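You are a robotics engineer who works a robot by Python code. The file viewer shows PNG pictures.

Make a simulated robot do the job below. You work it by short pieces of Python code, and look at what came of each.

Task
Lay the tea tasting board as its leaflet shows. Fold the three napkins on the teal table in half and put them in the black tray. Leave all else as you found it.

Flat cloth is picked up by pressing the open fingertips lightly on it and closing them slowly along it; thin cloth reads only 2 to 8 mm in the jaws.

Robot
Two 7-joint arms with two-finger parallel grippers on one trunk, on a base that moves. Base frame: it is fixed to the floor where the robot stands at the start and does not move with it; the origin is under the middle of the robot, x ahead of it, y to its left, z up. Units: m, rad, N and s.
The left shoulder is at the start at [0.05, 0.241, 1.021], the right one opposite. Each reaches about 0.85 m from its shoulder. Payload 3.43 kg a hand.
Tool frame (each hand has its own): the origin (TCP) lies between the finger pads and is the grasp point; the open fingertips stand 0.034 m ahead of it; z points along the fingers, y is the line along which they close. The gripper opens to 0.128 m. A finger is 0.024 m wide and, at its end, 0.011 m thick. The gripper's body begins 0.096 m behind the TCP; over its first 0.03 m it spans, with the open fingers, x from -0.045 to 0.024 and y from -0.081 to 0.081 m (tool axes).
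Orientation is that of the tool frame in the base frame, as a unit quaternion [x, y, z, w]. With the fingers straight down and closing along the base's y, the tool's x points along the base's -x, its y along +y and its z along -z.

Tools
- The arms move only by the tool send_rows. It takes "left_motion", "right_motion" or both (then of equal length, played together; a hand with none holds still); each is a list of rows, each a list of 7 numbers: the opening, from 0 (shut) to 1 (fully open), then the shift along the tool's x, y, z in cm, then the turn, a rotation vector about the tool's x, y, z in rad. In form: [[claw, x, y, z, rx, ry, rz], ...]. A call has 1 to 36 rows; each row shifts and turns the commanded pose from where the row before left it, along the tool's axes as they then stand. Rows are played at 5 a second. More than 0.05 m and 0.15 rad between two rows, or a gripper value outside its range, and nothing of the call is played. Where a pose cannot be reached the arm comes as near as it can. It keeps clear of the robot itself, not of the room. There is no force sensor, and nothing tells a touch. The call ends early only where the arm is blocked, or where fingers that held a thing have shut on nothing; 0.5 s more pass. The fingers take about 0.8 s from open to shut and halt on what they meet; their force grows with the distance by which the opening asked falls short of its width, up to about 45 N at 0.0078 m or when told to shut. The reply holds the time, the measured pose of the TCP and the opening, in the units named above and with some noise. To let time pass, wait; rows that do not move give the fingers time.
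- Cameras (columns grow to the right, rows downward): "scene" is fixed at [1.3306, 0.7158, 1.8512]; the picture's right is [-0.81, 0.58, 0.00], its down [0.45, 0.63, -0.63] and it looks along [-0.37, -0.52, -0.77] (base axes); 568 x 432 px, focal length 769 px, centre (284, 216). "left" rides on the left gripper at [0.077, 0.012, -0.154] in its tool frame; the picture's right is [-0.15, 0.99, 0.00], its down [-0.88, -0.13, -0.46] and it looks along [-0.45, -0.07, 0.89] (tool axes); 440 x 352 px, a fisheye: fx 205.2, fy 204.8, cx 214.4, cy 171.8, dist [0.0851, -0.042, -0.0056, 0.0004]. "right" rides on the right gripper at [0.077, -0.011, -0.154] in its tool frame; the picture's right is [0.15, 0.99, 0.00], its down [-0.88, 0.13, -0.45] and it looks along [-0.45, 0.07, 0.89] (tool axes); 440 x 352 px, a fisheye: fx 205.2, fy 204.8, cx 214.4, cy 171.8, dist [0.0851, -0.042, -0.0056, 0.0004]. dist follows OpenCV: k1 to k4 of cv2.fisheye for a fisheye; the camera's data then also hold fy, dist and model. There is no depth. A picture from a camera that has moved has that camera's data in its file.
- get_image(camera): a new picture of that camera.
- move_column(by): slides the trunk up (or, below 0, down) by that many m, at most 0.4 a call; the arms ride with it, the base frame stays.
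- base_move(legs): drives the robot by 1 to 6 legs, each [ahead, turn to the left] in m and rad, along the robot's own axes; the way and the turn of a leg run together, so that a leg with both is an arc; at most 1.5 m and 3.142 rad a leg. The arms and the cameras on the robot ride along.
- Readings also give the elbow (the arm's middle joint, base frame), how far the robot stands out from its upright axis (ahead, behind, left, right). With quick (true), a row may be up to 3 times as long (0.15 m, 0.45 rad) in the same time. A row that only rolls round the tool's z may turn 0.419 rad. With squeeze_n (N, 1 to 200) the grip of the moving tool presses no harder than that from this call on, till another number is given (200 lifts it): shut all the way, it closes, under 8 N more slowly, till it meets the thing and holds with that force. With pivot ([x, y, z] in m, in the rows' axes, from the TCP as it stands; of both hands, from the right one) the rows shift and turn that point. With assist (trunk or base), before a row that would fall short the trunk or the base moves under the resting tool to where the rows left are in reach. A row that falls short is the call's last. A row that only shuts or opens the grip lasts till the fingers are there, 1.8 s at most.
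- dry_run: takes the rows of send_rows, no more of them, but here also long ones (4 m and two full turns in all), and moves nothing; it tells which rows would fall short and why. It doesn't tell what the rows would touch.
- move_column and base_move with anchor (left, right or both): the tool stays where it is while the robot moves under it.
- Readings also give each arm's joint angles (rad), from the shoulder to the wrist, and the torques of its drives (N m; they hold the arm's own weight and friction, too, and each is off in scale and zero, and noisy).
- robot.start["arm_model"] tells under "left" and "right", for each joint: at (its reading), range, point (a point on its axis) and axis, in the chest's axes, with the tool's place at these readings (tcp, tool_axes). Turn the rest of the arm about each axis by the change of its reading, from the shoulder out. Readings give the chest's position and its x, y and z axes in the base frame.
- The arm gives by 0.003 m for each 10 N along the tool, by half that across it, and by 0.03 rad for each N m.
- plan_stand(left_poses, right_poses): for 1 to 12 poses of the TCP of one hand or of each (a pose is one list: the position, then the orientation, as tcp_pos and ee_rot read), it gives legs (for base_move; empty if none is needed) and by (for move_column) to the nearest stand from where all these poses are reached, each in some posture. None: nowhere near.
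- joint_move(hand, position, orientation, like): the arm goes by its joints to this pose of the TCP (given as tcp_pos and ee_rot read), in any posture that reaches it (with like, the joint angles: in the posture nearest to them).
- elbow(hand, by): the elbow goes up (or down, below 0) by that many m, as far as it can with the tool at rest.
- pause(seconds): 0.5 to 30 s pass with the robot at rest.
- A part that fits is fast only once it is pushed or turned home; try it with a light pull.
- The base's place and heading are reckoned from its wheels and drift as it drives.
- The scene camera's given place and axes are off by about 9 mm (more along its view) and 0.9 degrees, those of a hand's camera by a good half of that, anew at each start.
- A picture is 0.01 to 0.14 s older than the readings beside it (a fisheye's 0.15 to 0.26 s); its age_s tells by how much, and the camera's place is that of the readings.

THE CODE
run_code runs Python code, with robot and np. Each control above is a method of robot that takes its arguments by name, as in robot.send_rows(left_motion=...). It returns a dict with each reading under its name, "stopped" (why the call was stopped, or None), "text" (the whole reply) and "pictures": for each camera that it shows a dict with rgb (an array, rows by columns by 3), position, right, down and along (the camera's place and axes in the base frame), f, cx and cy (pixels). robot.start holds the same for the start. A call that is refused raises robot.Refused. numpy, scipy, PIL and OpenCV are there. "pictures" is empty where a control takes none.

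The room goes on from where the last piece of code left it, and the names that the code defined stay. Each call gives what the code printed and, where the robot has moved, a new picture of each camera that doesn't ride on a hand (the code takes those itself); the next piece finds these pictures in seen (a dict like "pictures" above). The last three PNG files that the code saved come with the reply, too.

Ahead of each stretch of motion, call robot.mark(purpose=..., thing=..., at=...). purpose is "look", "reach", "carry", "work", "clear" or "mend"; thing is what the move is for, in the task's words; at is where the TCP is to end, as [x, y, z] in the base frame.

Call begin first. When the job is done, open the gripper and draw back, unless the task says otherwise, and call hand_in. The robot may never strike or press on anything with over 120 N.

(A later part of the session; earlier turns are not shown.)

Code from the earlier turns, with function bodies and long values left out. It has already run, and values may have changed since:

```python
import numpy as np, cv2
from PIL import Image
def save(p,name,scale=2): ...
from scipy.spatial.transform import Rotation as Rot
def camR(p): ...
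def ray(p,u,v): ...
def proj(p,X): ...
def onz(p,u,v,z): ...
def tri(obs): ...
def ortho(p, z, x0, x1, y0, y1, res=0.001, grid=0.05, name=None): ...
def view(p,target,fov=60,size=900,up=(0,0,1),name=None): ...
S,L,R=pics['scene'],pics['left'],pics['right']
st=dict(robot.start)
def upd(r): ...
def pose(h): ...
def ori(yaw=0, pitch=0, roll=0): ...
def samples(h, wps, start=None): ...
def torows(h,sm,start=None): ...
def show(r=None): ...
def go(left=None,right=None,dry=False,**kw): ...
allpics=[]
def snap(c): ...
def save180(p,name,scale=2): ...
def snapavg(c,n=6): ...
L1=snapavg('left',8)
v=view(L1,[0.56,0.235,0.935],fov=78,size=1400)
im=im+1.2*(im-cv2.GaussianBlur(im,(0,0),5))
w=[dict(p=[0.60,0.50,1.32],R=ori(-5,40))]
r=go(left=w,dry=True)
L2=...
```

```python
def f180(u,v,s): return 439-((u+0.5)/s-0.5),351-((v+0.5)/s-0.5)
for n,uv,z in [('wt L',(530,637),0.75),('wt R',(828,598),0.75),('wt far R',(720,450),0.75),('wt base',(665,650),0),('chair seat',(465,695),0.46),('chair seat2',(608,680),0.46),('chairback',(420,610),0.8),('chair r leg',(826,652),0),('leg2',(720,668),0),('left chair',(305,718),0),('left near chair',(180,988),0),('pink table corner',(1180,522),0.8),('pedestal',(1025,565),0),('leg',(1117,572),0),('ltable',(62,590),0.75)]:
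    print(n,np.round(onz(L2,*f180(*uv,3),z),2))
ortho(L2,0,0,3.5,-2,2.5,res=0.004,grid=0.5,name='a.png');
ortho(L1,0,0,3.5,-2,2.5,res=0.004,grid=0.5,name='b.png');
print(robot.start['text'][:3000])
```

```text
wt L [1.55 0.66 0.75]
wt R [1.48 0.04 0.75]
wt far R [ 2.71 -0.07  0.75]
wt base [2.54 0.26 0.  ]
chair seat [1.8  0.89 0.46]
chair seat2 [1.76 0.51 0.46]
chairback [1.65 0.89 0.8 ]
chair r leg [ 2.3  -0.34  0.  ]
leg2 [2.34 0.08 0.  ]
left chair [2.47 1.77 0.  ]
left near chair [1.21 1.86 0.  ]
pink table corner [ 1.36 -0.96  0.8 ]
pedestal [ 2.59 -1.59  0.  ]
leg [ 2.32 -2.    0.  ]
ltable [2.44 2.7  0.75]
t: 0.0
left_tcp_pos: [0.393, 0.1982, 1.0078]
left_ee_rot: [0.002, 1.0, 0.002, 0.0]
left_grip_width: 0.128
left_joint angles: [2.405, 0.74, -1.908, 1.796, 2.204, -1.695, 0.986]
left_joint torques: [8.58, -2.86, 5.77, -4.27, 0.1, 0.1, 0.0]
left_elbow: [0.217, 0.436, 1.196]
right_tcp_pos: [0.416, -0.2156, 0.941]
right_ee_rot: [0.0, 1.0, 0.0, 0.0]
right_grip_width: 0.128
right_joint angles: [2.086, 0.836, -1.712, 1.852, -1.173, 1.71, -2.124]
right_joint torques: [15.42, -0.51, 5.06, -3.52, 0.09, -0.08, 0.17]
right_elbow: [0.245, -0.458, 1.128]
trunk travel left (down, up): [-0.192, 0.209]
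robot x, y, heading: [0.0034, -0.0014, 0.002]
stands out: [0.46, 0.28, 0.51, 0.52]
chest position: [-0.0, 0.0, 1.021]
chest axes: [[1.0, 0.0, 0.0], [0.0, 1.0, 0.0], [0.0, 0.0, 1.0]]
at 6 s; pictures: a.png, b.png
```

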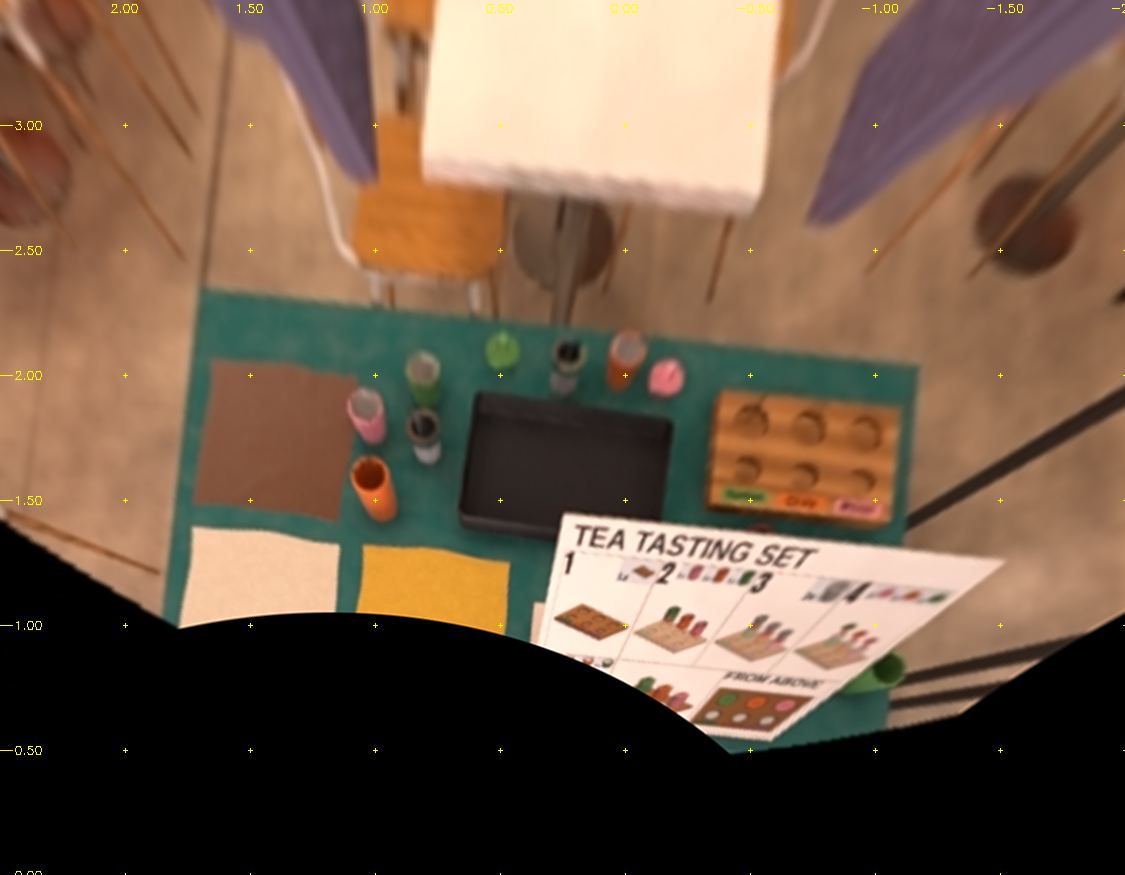

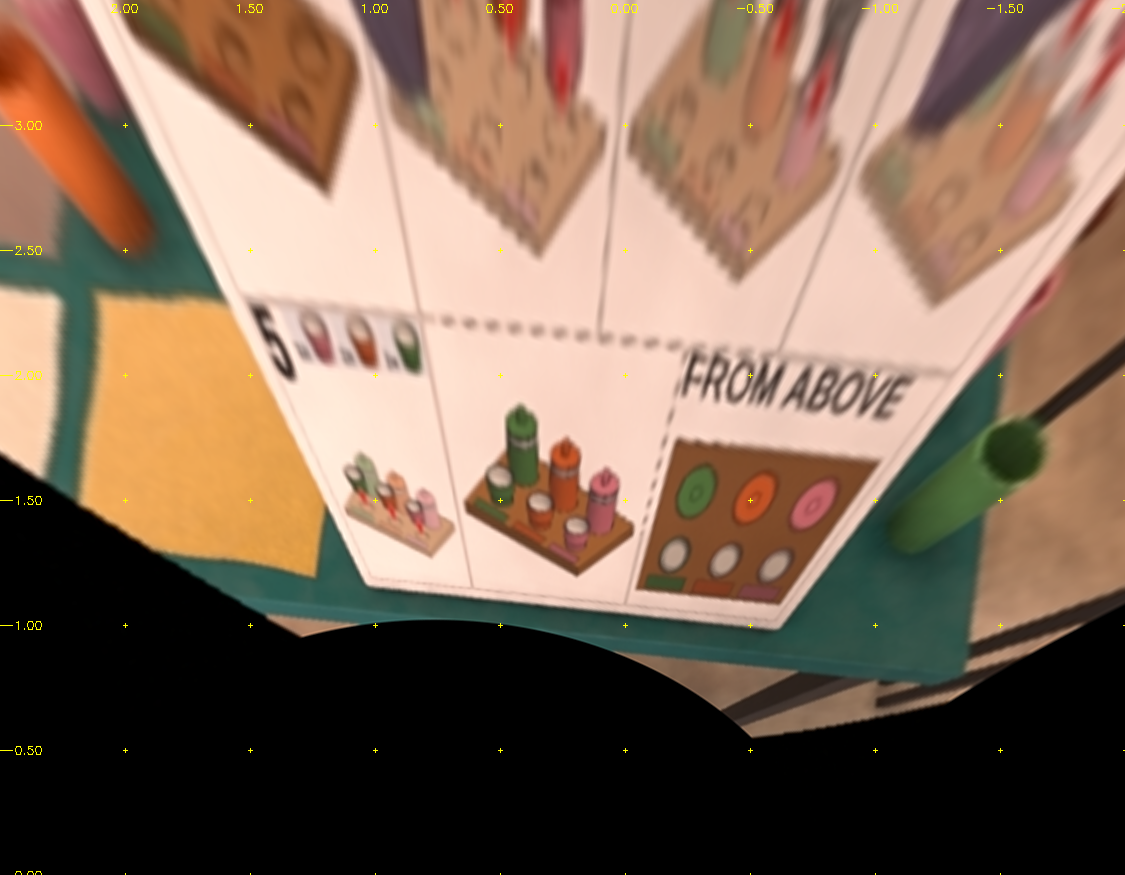

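```python
AM=robot.start['arm_model']
def fk(h,q):
    m=AM[h]; Rm=np.eye(3); t=np.zeros(3); pts=[]; axs=[]
    for i in range(7):
        P=np.array(m['point'][i]); a=np.array(m['axis'][i],float); a/=np.linalg.norm(a)
        pts.append(Rm@P+t); axs.append(Rm@a)
        Ri=Rot.from_rotvec(a*(q[i]-m['at'][i])).as_matrix()
        t=t+Rm@(P-Ri@P); Rm=Rm@Ri
    return Rm@np.array(m['tcp'])+t, Rm@np.array(m['tool_axes']).T, np.array(pts), np.array(axs)
for h in('left','right'):
    p,Rm,pts,_=fk(h,st[h+'_joint angles']); print(p+st['chest position'],pose(h)[0],np.degrees((Rot.from_matrix(Rm).inv()*pose(h)[1]).magnitude()),pts[3]+st['chest position'])
# green mug rim centre from several views
def crop(p,u,v,r,s,name=None):
    im=Image.fromarray(p['rgb']).crop((u-r,v-r,u+r,v+r)).resize((2*r*s,2*r*s),Image.BICUBIC)
    if name: im.save(name)
    return im
obs=[(S,358,95.5),(L1,*f180(755,451,2)),(L2,*f180(1240,850,3))]
print(tri(obs))
obs=[(S,394.5,52),(L2,*f180(1228,720,3))]
print('leaflet corner',tri(obs))
obs=[(S,69,203.5),(L2,*f180(1036,641,3))]
print('far corner',tri(obs))
obs=[(S,394,73),(R,499/2,286/2),(L1,*f180(868,538,2))]
print('near corner',tri(obs))
obs=[(S,244.5,409.5),(L2,*f180(763,699,3))]
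print('orange cup rim',tri(obs))
crop(S,330,170,110,5,'a.png');
```

```text
[0.60044911 0.49856666 1.32202802] [0.6005 0.4988 1.3213] 0.12155781331244904 [0.20560941 0.46185816 1.33447795]
[ 0.41696864 -0.21535863  1.10140418] [ 0.4164 -0.2155  1.1008] 0.10598331094724818 [ 0.24568638 -0.45748885  1.28820821]
(array([ 0.58658268, -0.08283894,  0.86758884]), [np.float64(0.015021924394732036), np.float64(0.0021746167548178396), np.float64(0.012975347448927426)])
leaflet corner (array([0.63161472, 0.03832686, 1.07170028]), [np.float64(0.012993260694701955), np.float64(0.012993260694702323)])
far corner (array([ 1.12896346, -0.22281325,  0.79247915]), [np.float64(0.014123837437225846), np.float64(0.014123837437225843)])
near corner (array([ 0.4352849 , -0.15596054,  0.8050451 ]), [np.float64(0.01025435213065933), np.float64(0.0069593062679036075), np.float64(0.013989982250480697)])
orange cup rim (array([1.10023411, 0.30536276, 0.84432004]), [np.float64(0.008190848282493361), np.float64(0.00819084828249341)])
at 6 s; pictures: a.png
```

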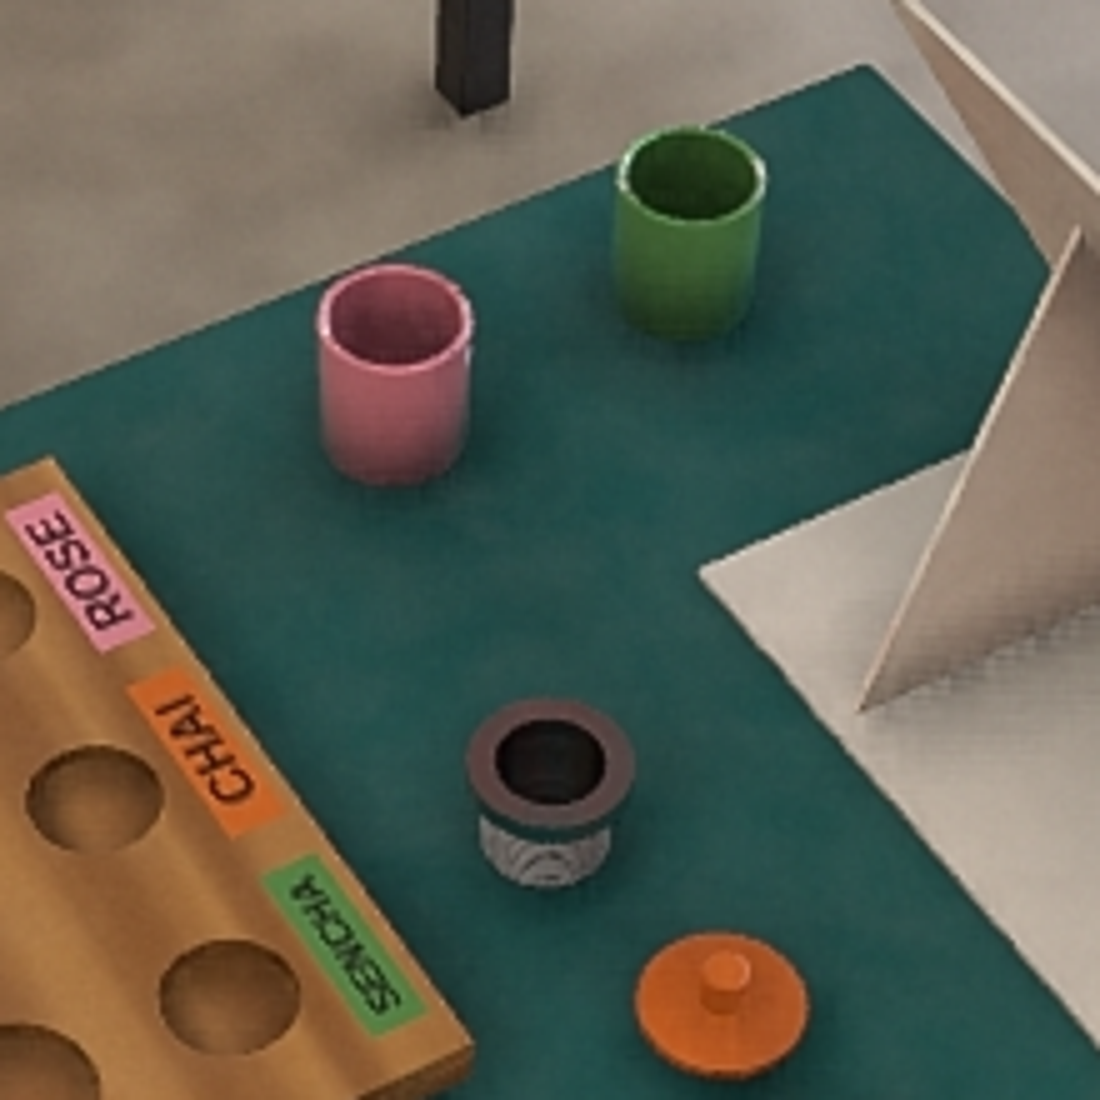

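```python
wr=[dict(p=[0.455,-0.195,1.09],R=ori(5,3,90),w=0.145),dict(p=[0.49,-0.17,1.08],R=ori(10,6,180),w=0.145)]
wl=[dict(p=[0.33,0.25,1.15],R=ori(0,0,0),n=14)]
r=go(left=wl,right=wr,dry=True)
if 'every row' in r['text']:
    robot.mark(purpose='reach',thing='green mug',at=[0.58,-0.10,0.86])
    go(left=wl,right=wr); show()
    R1=snapavg('right'); save(R1,'a.png',3)
    L3=snapavg('left'); save180(L3,'b.png',2)
```

```text
22 rows: every row is in reach
left err mm [ 2.2 -0.6 -1.3] deg 0.67 w 0.128
right err mm [-0.8  0.3 -0.3] deg 0.38 w 0.128
left [0.3322 0.2494 1.1487] z [ 0.006  0.008 -1.   ] y [-0.006  1.     0.008] w 0.128 q [2.534, 0.991, -1.969, 2.065, 2.203, -1.723, 1.021] elb [0.162, 0.49, 1.328]
right [ 0.4892 -0.1697  1.0797] z [ 0.101  0.019 -0.995] y [ 0.168 -0.986 -0.001] w 0.128 q [2.225, 0.592, -2.046, 1.658, -1.115, 1.389, 0.749] elb [0.267, -0.399, 1.336]
t 11.2 stopped None base [0.0034, -0.0014, 0.002] chest [0.0, -0.0001, 1.1801] out [0.57, 0.28, 0.56, 0.47]
at 11 s; pictures: scene, a.png, b.png
```

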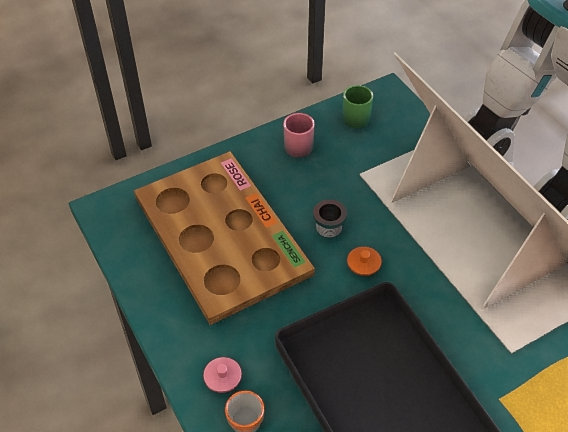

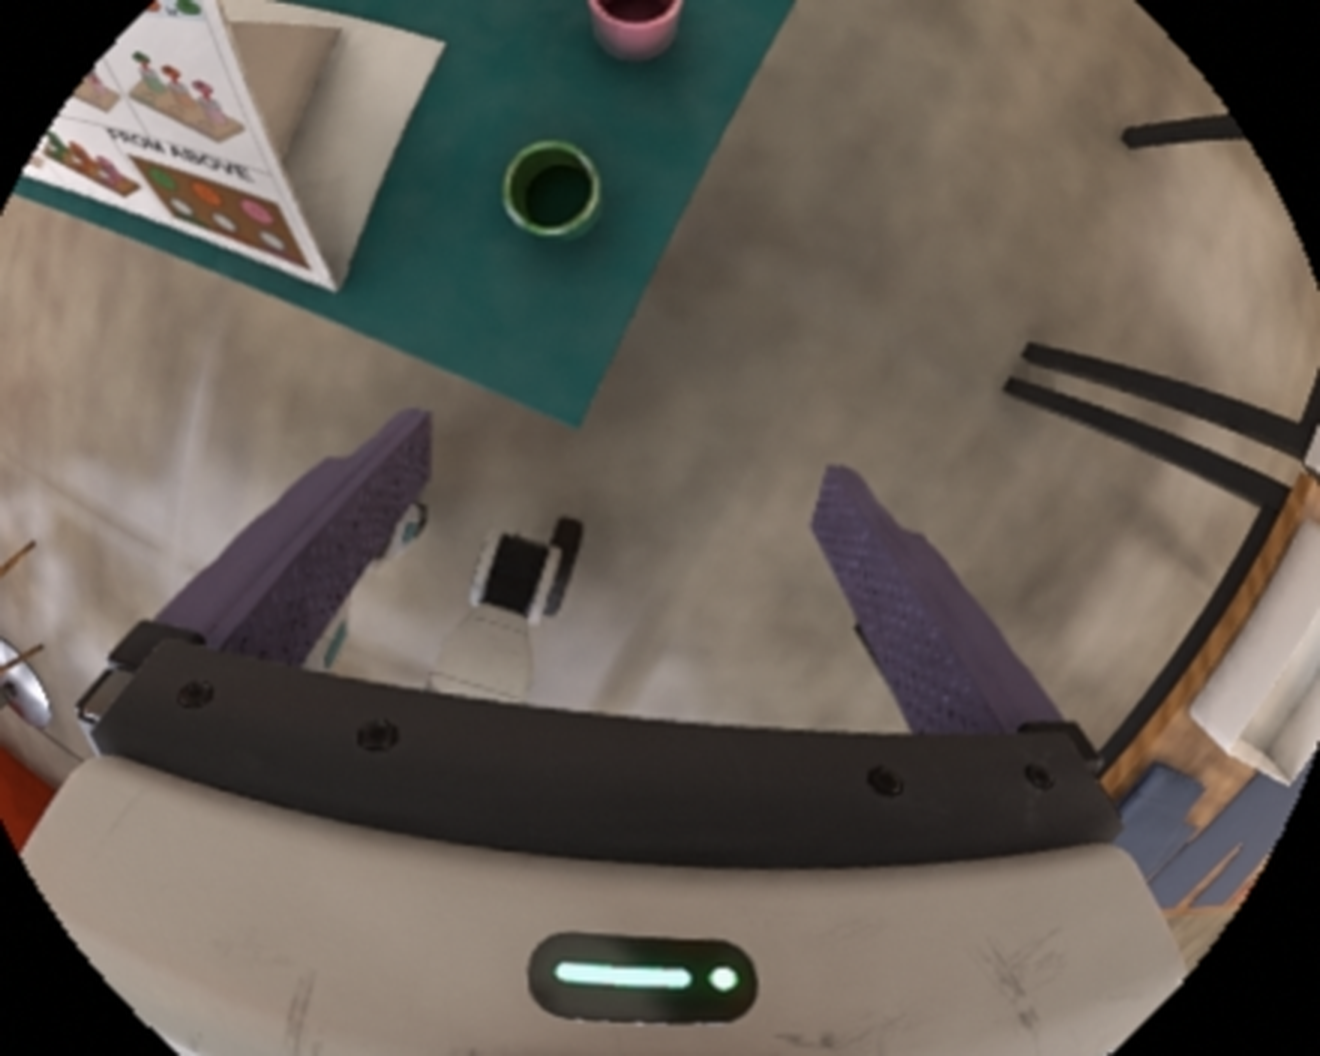

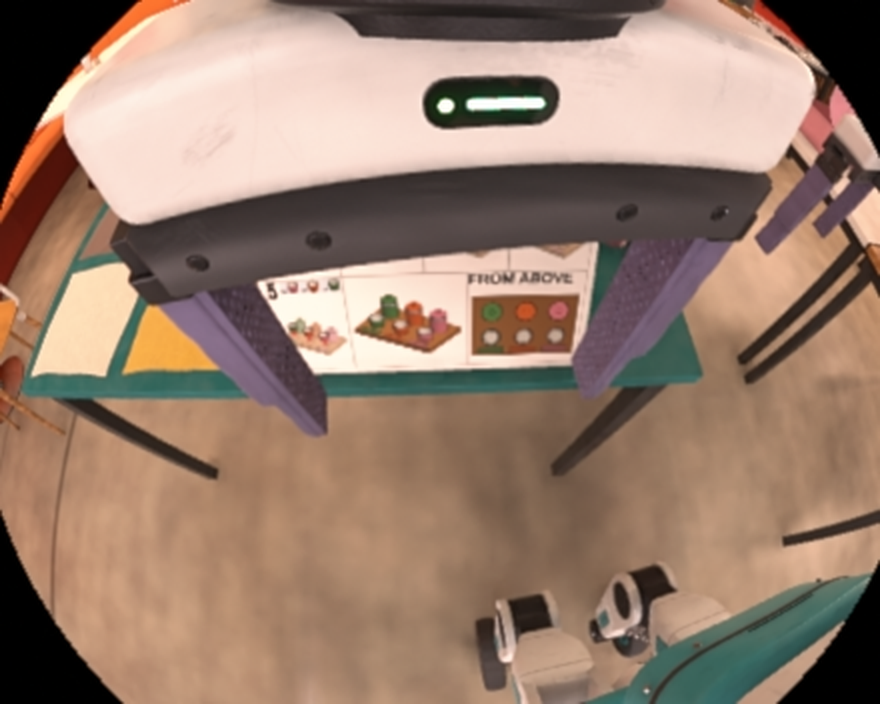

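```python
S1=snapavg('scene')
a=Image.fromarray(S['rgb']).crop((448,0,568,200)).resize((600,1000),Image.BICUBIC)
b=Image.fromarray(S1['rgb']).crop((448,0,568,200)).resize((600,1000),Image.BICUBIC)
im=Image.new('RGB',(1200,1000)); im.paste(a,(0,0)); im.paste(b,(600,0)); im.save('a.png')
a=ortho(L,1.021-0.3,-0.1,0.4,-0.3,0.3,res=0.001,grid=0.05)
b=ortho(L3,1.18-0.3,-0.1,0.4,-0.3,0.3,res=0.001,grid=0.05)
c=ortho(S,1.021-0.3,-0.1,0.4,-0.3,0.3,res=0.001,grid=0.05)
d=ortho(R,1.021-0.3,-0.1,0.4,-0.3,0.3,res=0.001,grid=0.05)
Image.fromarray(np.vstack([np.hstack([a,b]),np.hstack([c,d])])).save('b.png')
print('knee R',tri([(R1,520/3,575/3),(L3,*f180(648,583,2))]))
print('knee R start',tri([(R,497/2,40/2),(L,233/2,97/2)]))
```

```text
knee R (array([ 0.12608874, -0.11477516,  0.46944878]), [np.float64(0.0020254314128764473), np.float64(0.0020254314128765045)])
knee R start (array([ 0.13647854, -0.14363331,  0.35300296]), [np.float64(0.0017023331821496227), np.float64(0.0017023331821495943)])
at 11 s; pictures: a.png, b.png
```

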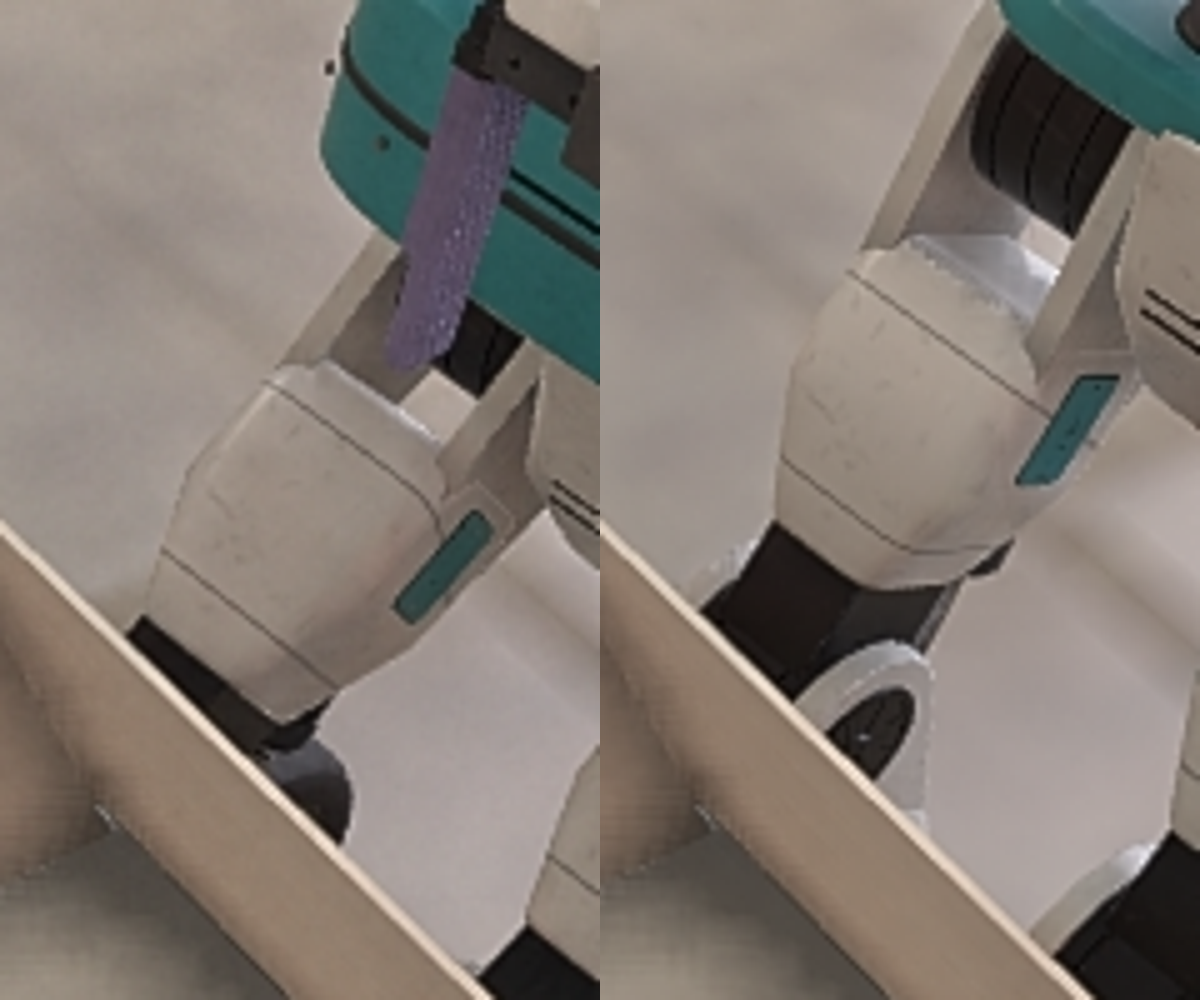

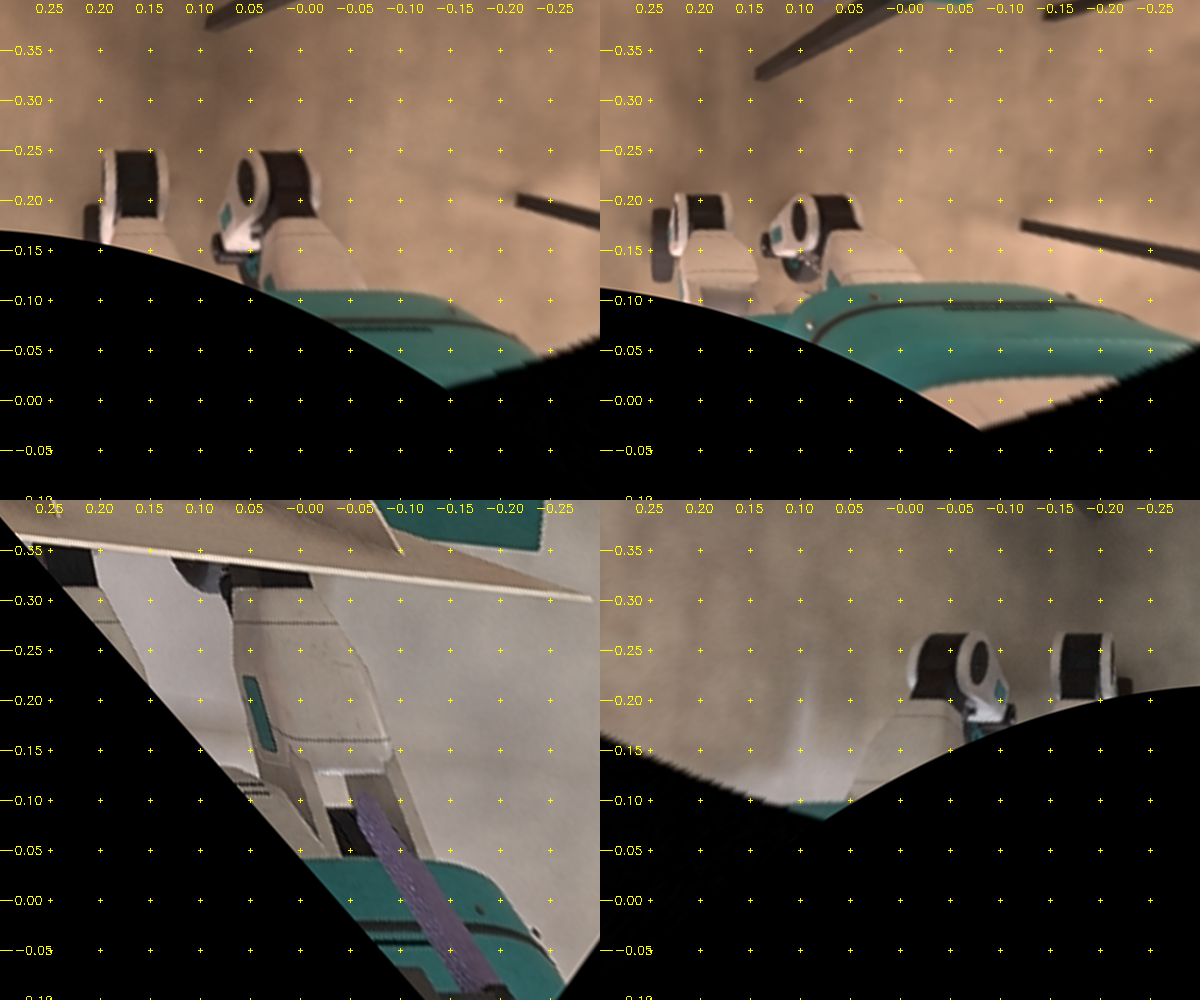

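```python
from scipy.optimize import least_squares, minimize
from scipy.ndimage import map_coordinates, gaussian_filter
def ortho_at(p,c,z,half=0.05,res=0.0002,circles=(),name=None,gain=1.0):
    im=ortho(p,z,c[0]-half,c[0]+half,c[1]-half,c[1]+half,res=res,grid=0)
    if gain!=1: im=np.clip(255*(im/255.)**(1/gain),0,255).astype(np.uint8)
    im=np.ascontiguousarray(im)
    for (x,y,zz,r) in circles:
        a=np.linspace(0,2*np.pi,48,endpoint=False)
        P=np.stack([x+r*np.cos(a),y+r*np.sin(a),np.full_like(a,zz)],1)
        P=p['position']+(P-p['position'])*((z-p['position'][2])/(zz-p['position'][2]))
        for q in P: cv2.circle(im,(int(round((c[1]+half-q[1])/res)),int(round((c[0]+half-q[0])/res))),1,(255,255,0),-1)
    if name: Image.fromarray(im).save(name)
    return im
def edgepts(p,x,y,z,r,band=0.004,n=72,arc=None):
    # strongest colour edge along radial lines; returns pixel points and strengths
    img=p['rgb'].astype(float); a=np.linspace(0,2*np.pi,n,endpoint=False) if arc is None else np.radians(np.linspace(arc[0],arc[1],n))
    rr=np.arange(r-band,r+band+1e-9,0.0001)
    P=np.stack([x+np.outer(np.cos(a),rr),y+np.outer(np.sin(a),rr),np.full((n,len(rr)),z)],-1)
    uv=proj(p,P)
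    V=np.stack([map_coordinates(img[...,k],[uv[...,1],uv[...,0]],order=3,mode='nearest') for k in range(3)],-1)
    G=np.linalg.norm(np.gradient(gaussian_filter(V,(0,3,0),mode='nearest'),axis=1),axis=-1)
    i=G.argmax(1); ok=(i>2)&(i<len(rr)-3)
    return uv[np.arange(n),i][ok],G[np.arange(n),i][ok]
def fitcirc(p,x,y,z,r,band=0.004,fixr=False,arc=None,it=3):
    for k in range(it):
        uv,g=edgepts(p,x,y,z,r,band if k==0 else max(band*0.6,0.0018),arc=arc)
        Q=np.array([onz(p,u,v,z)[:2] for u,v in uv])
        f=lambda s:np.hypot(Q[:,0]-s[0],Q[:,1]-s[1])-(r if fixr else s[2])
        s=least_squares(f,[x,y,r],loss='cauchy',f_scale=0.0004); x,y=s.x[:2]
        if not fixr: r=s.x[2]
    res=np.abs(f(s.x))
    return dict(c=np.array([x,y,z]),r=r,med=np.median(res),uv=uv[res<0.001],n=int((res<0.001).sum()))
def pf(f): print(np.round(f['c'],4),'r %.4f med %.2fmm n %d'%(f['r'],f['med']*1000,f['n']))
c=onz(R1,552/3,188/3,0.868); f=fitcirc(R1,c[0],c[1],0.868,0.027); pf(f)
gm=f['c']
def gpose(G,yaw,pitch,d=0.012):
    Rr=ori(yaw,pitch,180); return dict(p=np.array(G,float)-Rr.apply([0,0,d]),R=Rr)
w=[dict(**gpose([gm[0]-0.005,gm[1],0.925],12,25),g=0.72)]
r=go(right=w,dry=True)
if 'every row' in r['text']:
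    go(right=w); show()
    R2=snapavg('right'); save(R2,'a.png',3)
    f2=fitcirc(R2,gm[0],gm[1],0.868,0.027); pf(f2)
    Image.fromarray(np.hstack([ortho_at(R1,gm,0.868,circles=[(*f['c'],f['r'])]),ortho_at(R2,gm,0.868,circles=[(*f2['c'],f2['r'])])])).save('b.png')
```

```text
[ 0.5892 -0.0838  0.868 ] r 0.0239 med 0.22mm n 72
5 rows: every row is in reach
right err mm [0.  0.5 0. ] deg 0.33 w 0.0926
left [0.332  0.2495 1.1487] z [ 0.006  0.008 -1.   ] y [-0.006  1.     0.008] w 0.128 q [2.534, 0.99, -1.969, 2.065, 2.203, -1.723, 1.021] elb [0.162, 0.49, 1.328]
right [ 0.5793 -0.0843  0.9359] z [ 0.41   0.093 -0.907] y [ 0.211 -0.978 -0.004] w 0.0926 q [1.943, 0.351, -2.189, 1.599, -1.62, 0.848, 1.079] elb [0.331, -0.332, 1.277]
t 12.7 stopped None base [0.0034, -0.0014, 0.002] chest [-0.0001, 0.0, 1.1802] out [0.62, 0.28, 0.56, 0.4]
[ 0.5862 -0.0837  0.868 ] r 0.0256 med 0.40mm n 53
at 13 s; pictures: scene, a.png, b.png
```

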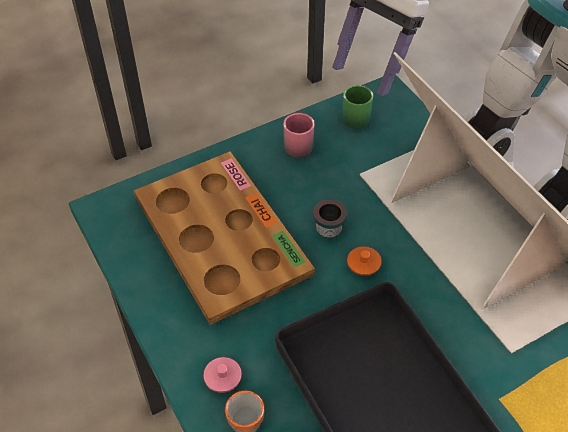

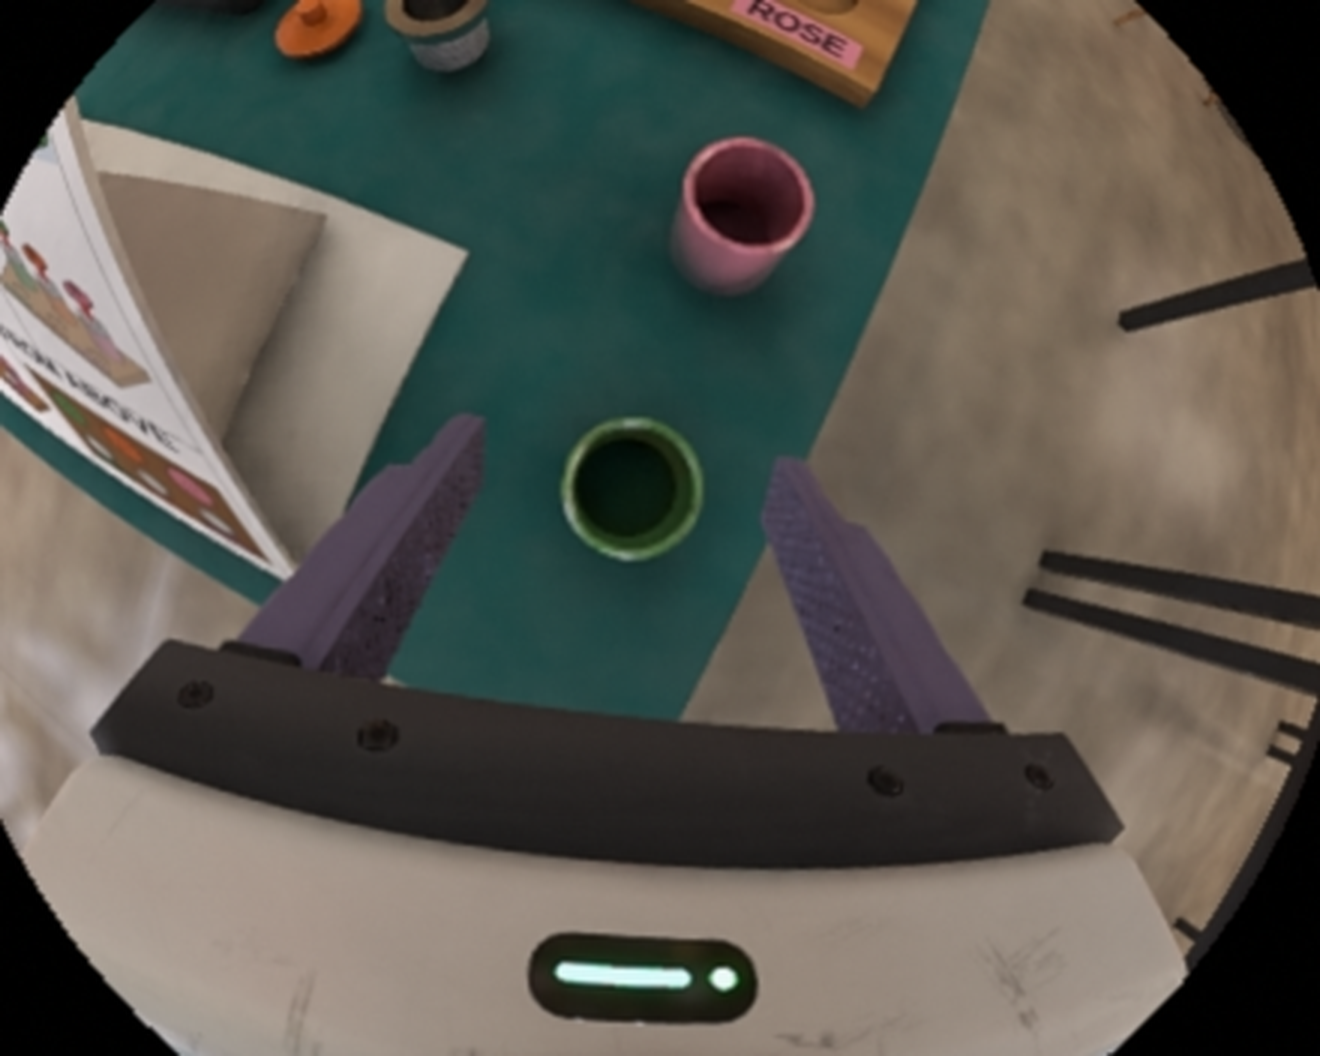

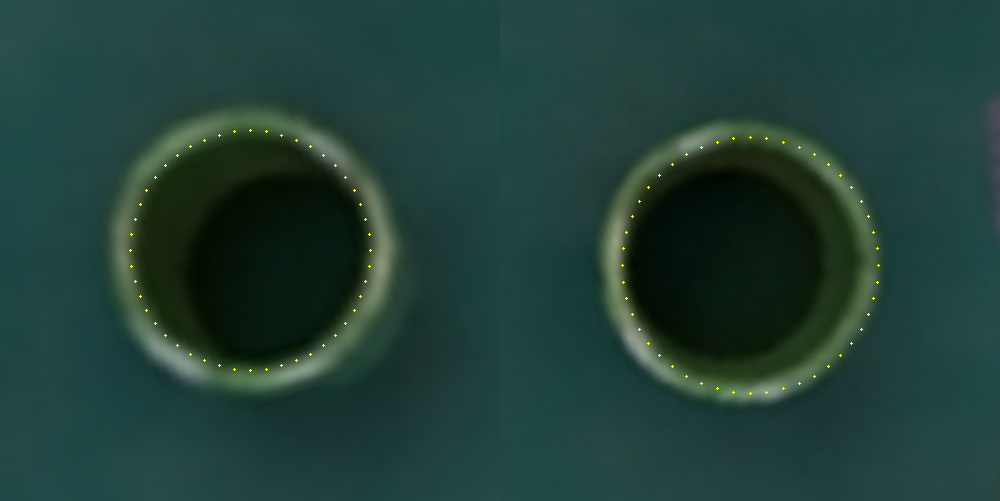

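```python
def toolpose_from_cam(p,h):
    pass
# camera in tool frame, from the last picture and readings
pT,RT=pose('right')
camT={'right':(RT.inv().apply(R2['position']-pT), RT.inv().as_matrix()@camR(R2))}
pT,RT=pose('left'); camT['left']=(RT.inv().apply(L3['position']-pT), RT.inv().as_matrix()@camR(L3))
print(camT)
def toolcam(p,h):
    q=dict(p); q['position']=camT[h][0]; q['right'],q['down'],q['along']=camT[h][1].T; return q
def zoom(p,u,v,r=25,s=10,pts=(),gain=1.0,grid=True):
    u=int(round(u));v=int(round(v))
    M=np.array([[1/s,0,u-r],[0,1/s,v-r]],float)
    im=cv2.warpAffine(p['rgb'].astype(np.uint8),M,(2*r*s,2*r*s),flags=cv2.INTER_CUBIC|cv2.WARP_INVERSE_MAP)
    if gain!=1: im=np.clip(255*(im/255.)**(1/gain),0,255).astype(np.uint8)
    im=np.ascontiguousarray(im)
    if grid:
        for k in range(-r,r):
            if (u+k)%10==0: cv2.line(im,((k+r)*s,0),((k+r)*s,8),(255,255,0)); cv2.putText(im,str(u+k),((k+r)*s-10,20),0,0.4,(255,255,0))
            if (v+k)%10==0: cv2.line(im,(0,(k+r)*s),(8,(k+r)*s),(255,255,0)); cv2.putText(im,str(v+k),(10,(k+r)*s+4),0,0.4,(255,255,0))
    for a,b in pts: cv2.drawMarker(im,(int(round((a-u+r)*s)),int(round((b-v+r)*s))),(255,0,0),cv2.MARKER_CROSS,7,1)
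    return im
def tile(ims,ncol,name):
    while len(ims)%ncol: ims=ims+[np.zeros_like(ims[0])]
    Image.fromarray(np.vstack([np.hstack(ims[i:i+ncol]) for i in range(0,len(ims),ncol)])).save(name)
ims=[]
for p,w in((R1,0.128),(R2,0.0926)):
    q=toolcam(p,'right')
    for s in(-1,1):
        P=np.array([[x,s*(w/2+t),z] for x in(-0.012,0.012) for t,z in((0,0.034),(0.011,0.034),(0,0),(0,-0.03))])
        uv=proj(q,P); print(np.round(uv,1).tolist())
        ims.append(zoom(p,*uv[[0,4]].mean(0)+[0,10],r=30,s=10,pts=uv,gain=1.6))
tile(ims,2,'a.png')
```

```text
{'right': (array([ 0.07744782, -0.01092379, -0.15373684]), array([[ 1.47466031e-01, -8.81115784e-01, -4.49370769e-01],
       [ 9.89009418e-01,  1.31205682e-01,  6.73562404e-02],
       [-4.02270693e-04, -4.54450278e-01,  8.90823944e-01]])), 'left': (array([ 0.07721819,  0.01149018, -0.15318109]), array([[-1.46859759e-01, -8.79580504e-01, -4.52293805e-01],
       [ 9.89166401e-01, -1.30195687e-01, -6.77365948e-02],
       [ 6.79944882e-04, -4.57363641e-01,  8.89328335e-01]]))}
[[149.9, 158.6], [139.7, 157.3], [139.3, 174.1], [127.1, 192.5], [150.4, 136.3], [139.7, 135.0], [139.0, 148.6], [125.2, 163.9]]
[[272.0, 174.9], [281.5, 176.3], [280.9, 192.3], [291.0, 212.5], [278.2, 154.2], [288.1, 155.8], [288.9, 169.1], [301.4, 187.0]]
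[[166.8, 160.8], [156.3, 159.4], [158.8, 176.8], [149.5, 195.9], [168.1, 138.4], [157.1, 137.1], [159.6, 151.2], [149.3, 167.1]]
[[256.0, 172.8], [266.0, 174.1], [262.8, 190.1], [270.4, 210.6], [261.6, 151.6], [272.0, 153.2], [269.9, 166.3], [279.7, 184.2]]
at 13 s; pictures: a.png
```

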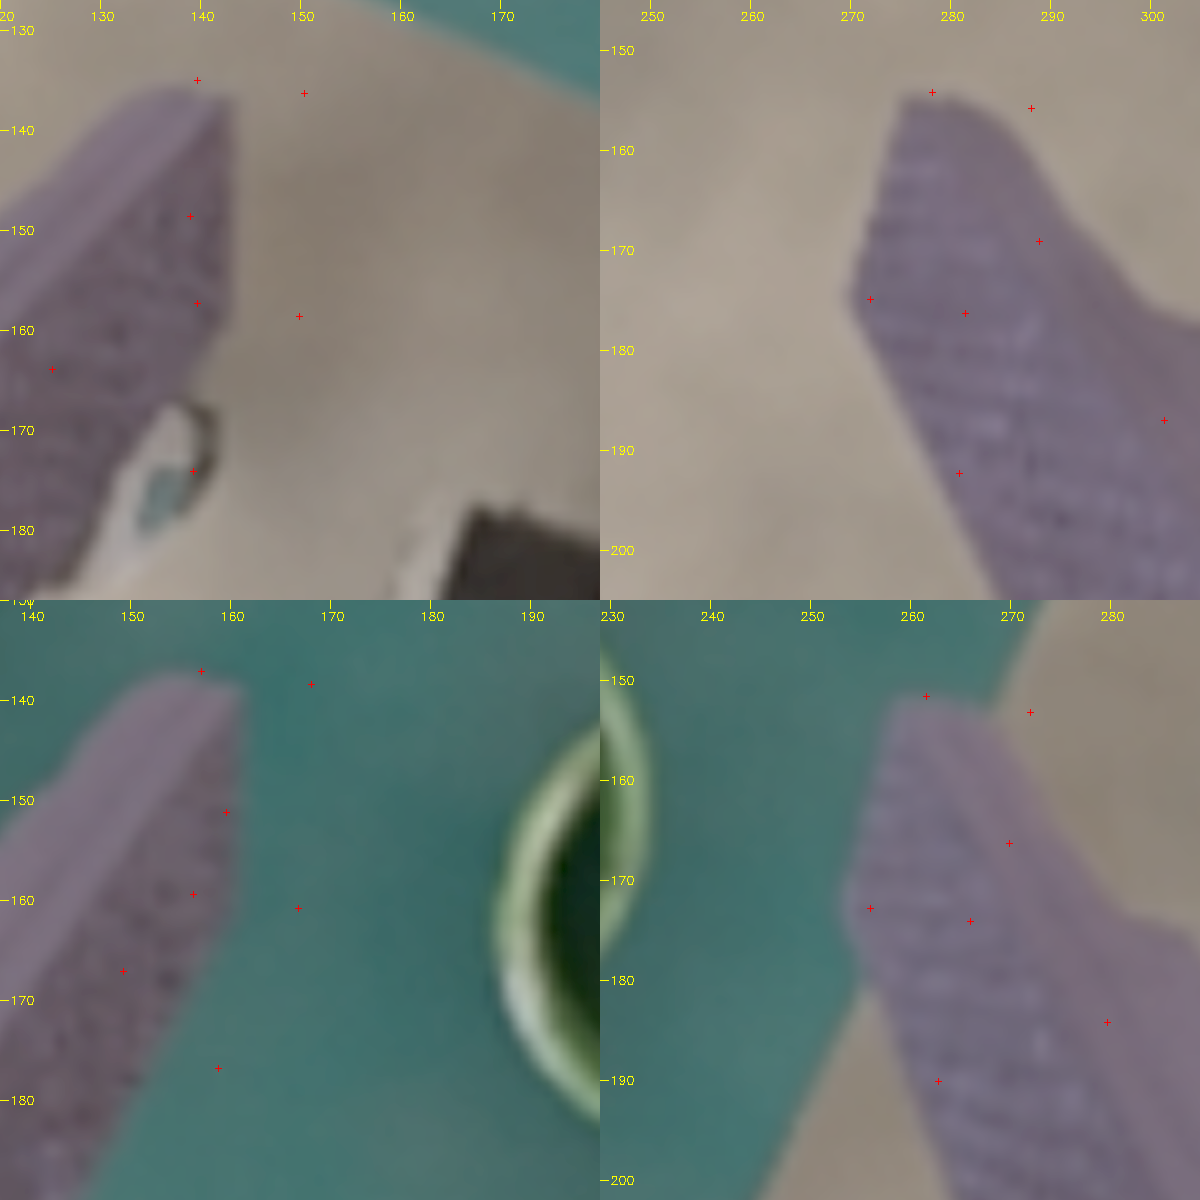

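```python
views={'S':S1,'R':R,'R1':R1,'R2':R2,'L':L,'L1':L1,'L2':L2,'L3':L3}
feat={'near':[0.432,-0.152,0.80],'lbase':onz(R2,467/3,251/3,0.802),'lbot':onz(R1,338/3,291/3,0.802),'gus':onz(R2,325/3,213/3,0.802),'board':onz(R2,864/3,107/3,0.8)}
ims=[]
for fn,X in feat.items():
    for vn in ['S','R','R1','R2','L1','L3']:
        p=views[vn]; uv=proj(p,X)
        H,W=p['rgb'].shape[:2]
        if 0<uv[0]<W and 0<uv[1]<H and (vn=='S' or uv[1]<240):
            im=zoom(p,*uv,r=16,s=10,gain=1.3); cv2.putText(im,fn+' '+vn,(150,310),0,0.6,(255,0,0),2); ims.append(im)
print(len(ims))
tile(ims[:12],4,'a.png'); tile(ims[12:],4,'b.png')
```

```text
24
at 13 s; pictures: a.png, b.png
```

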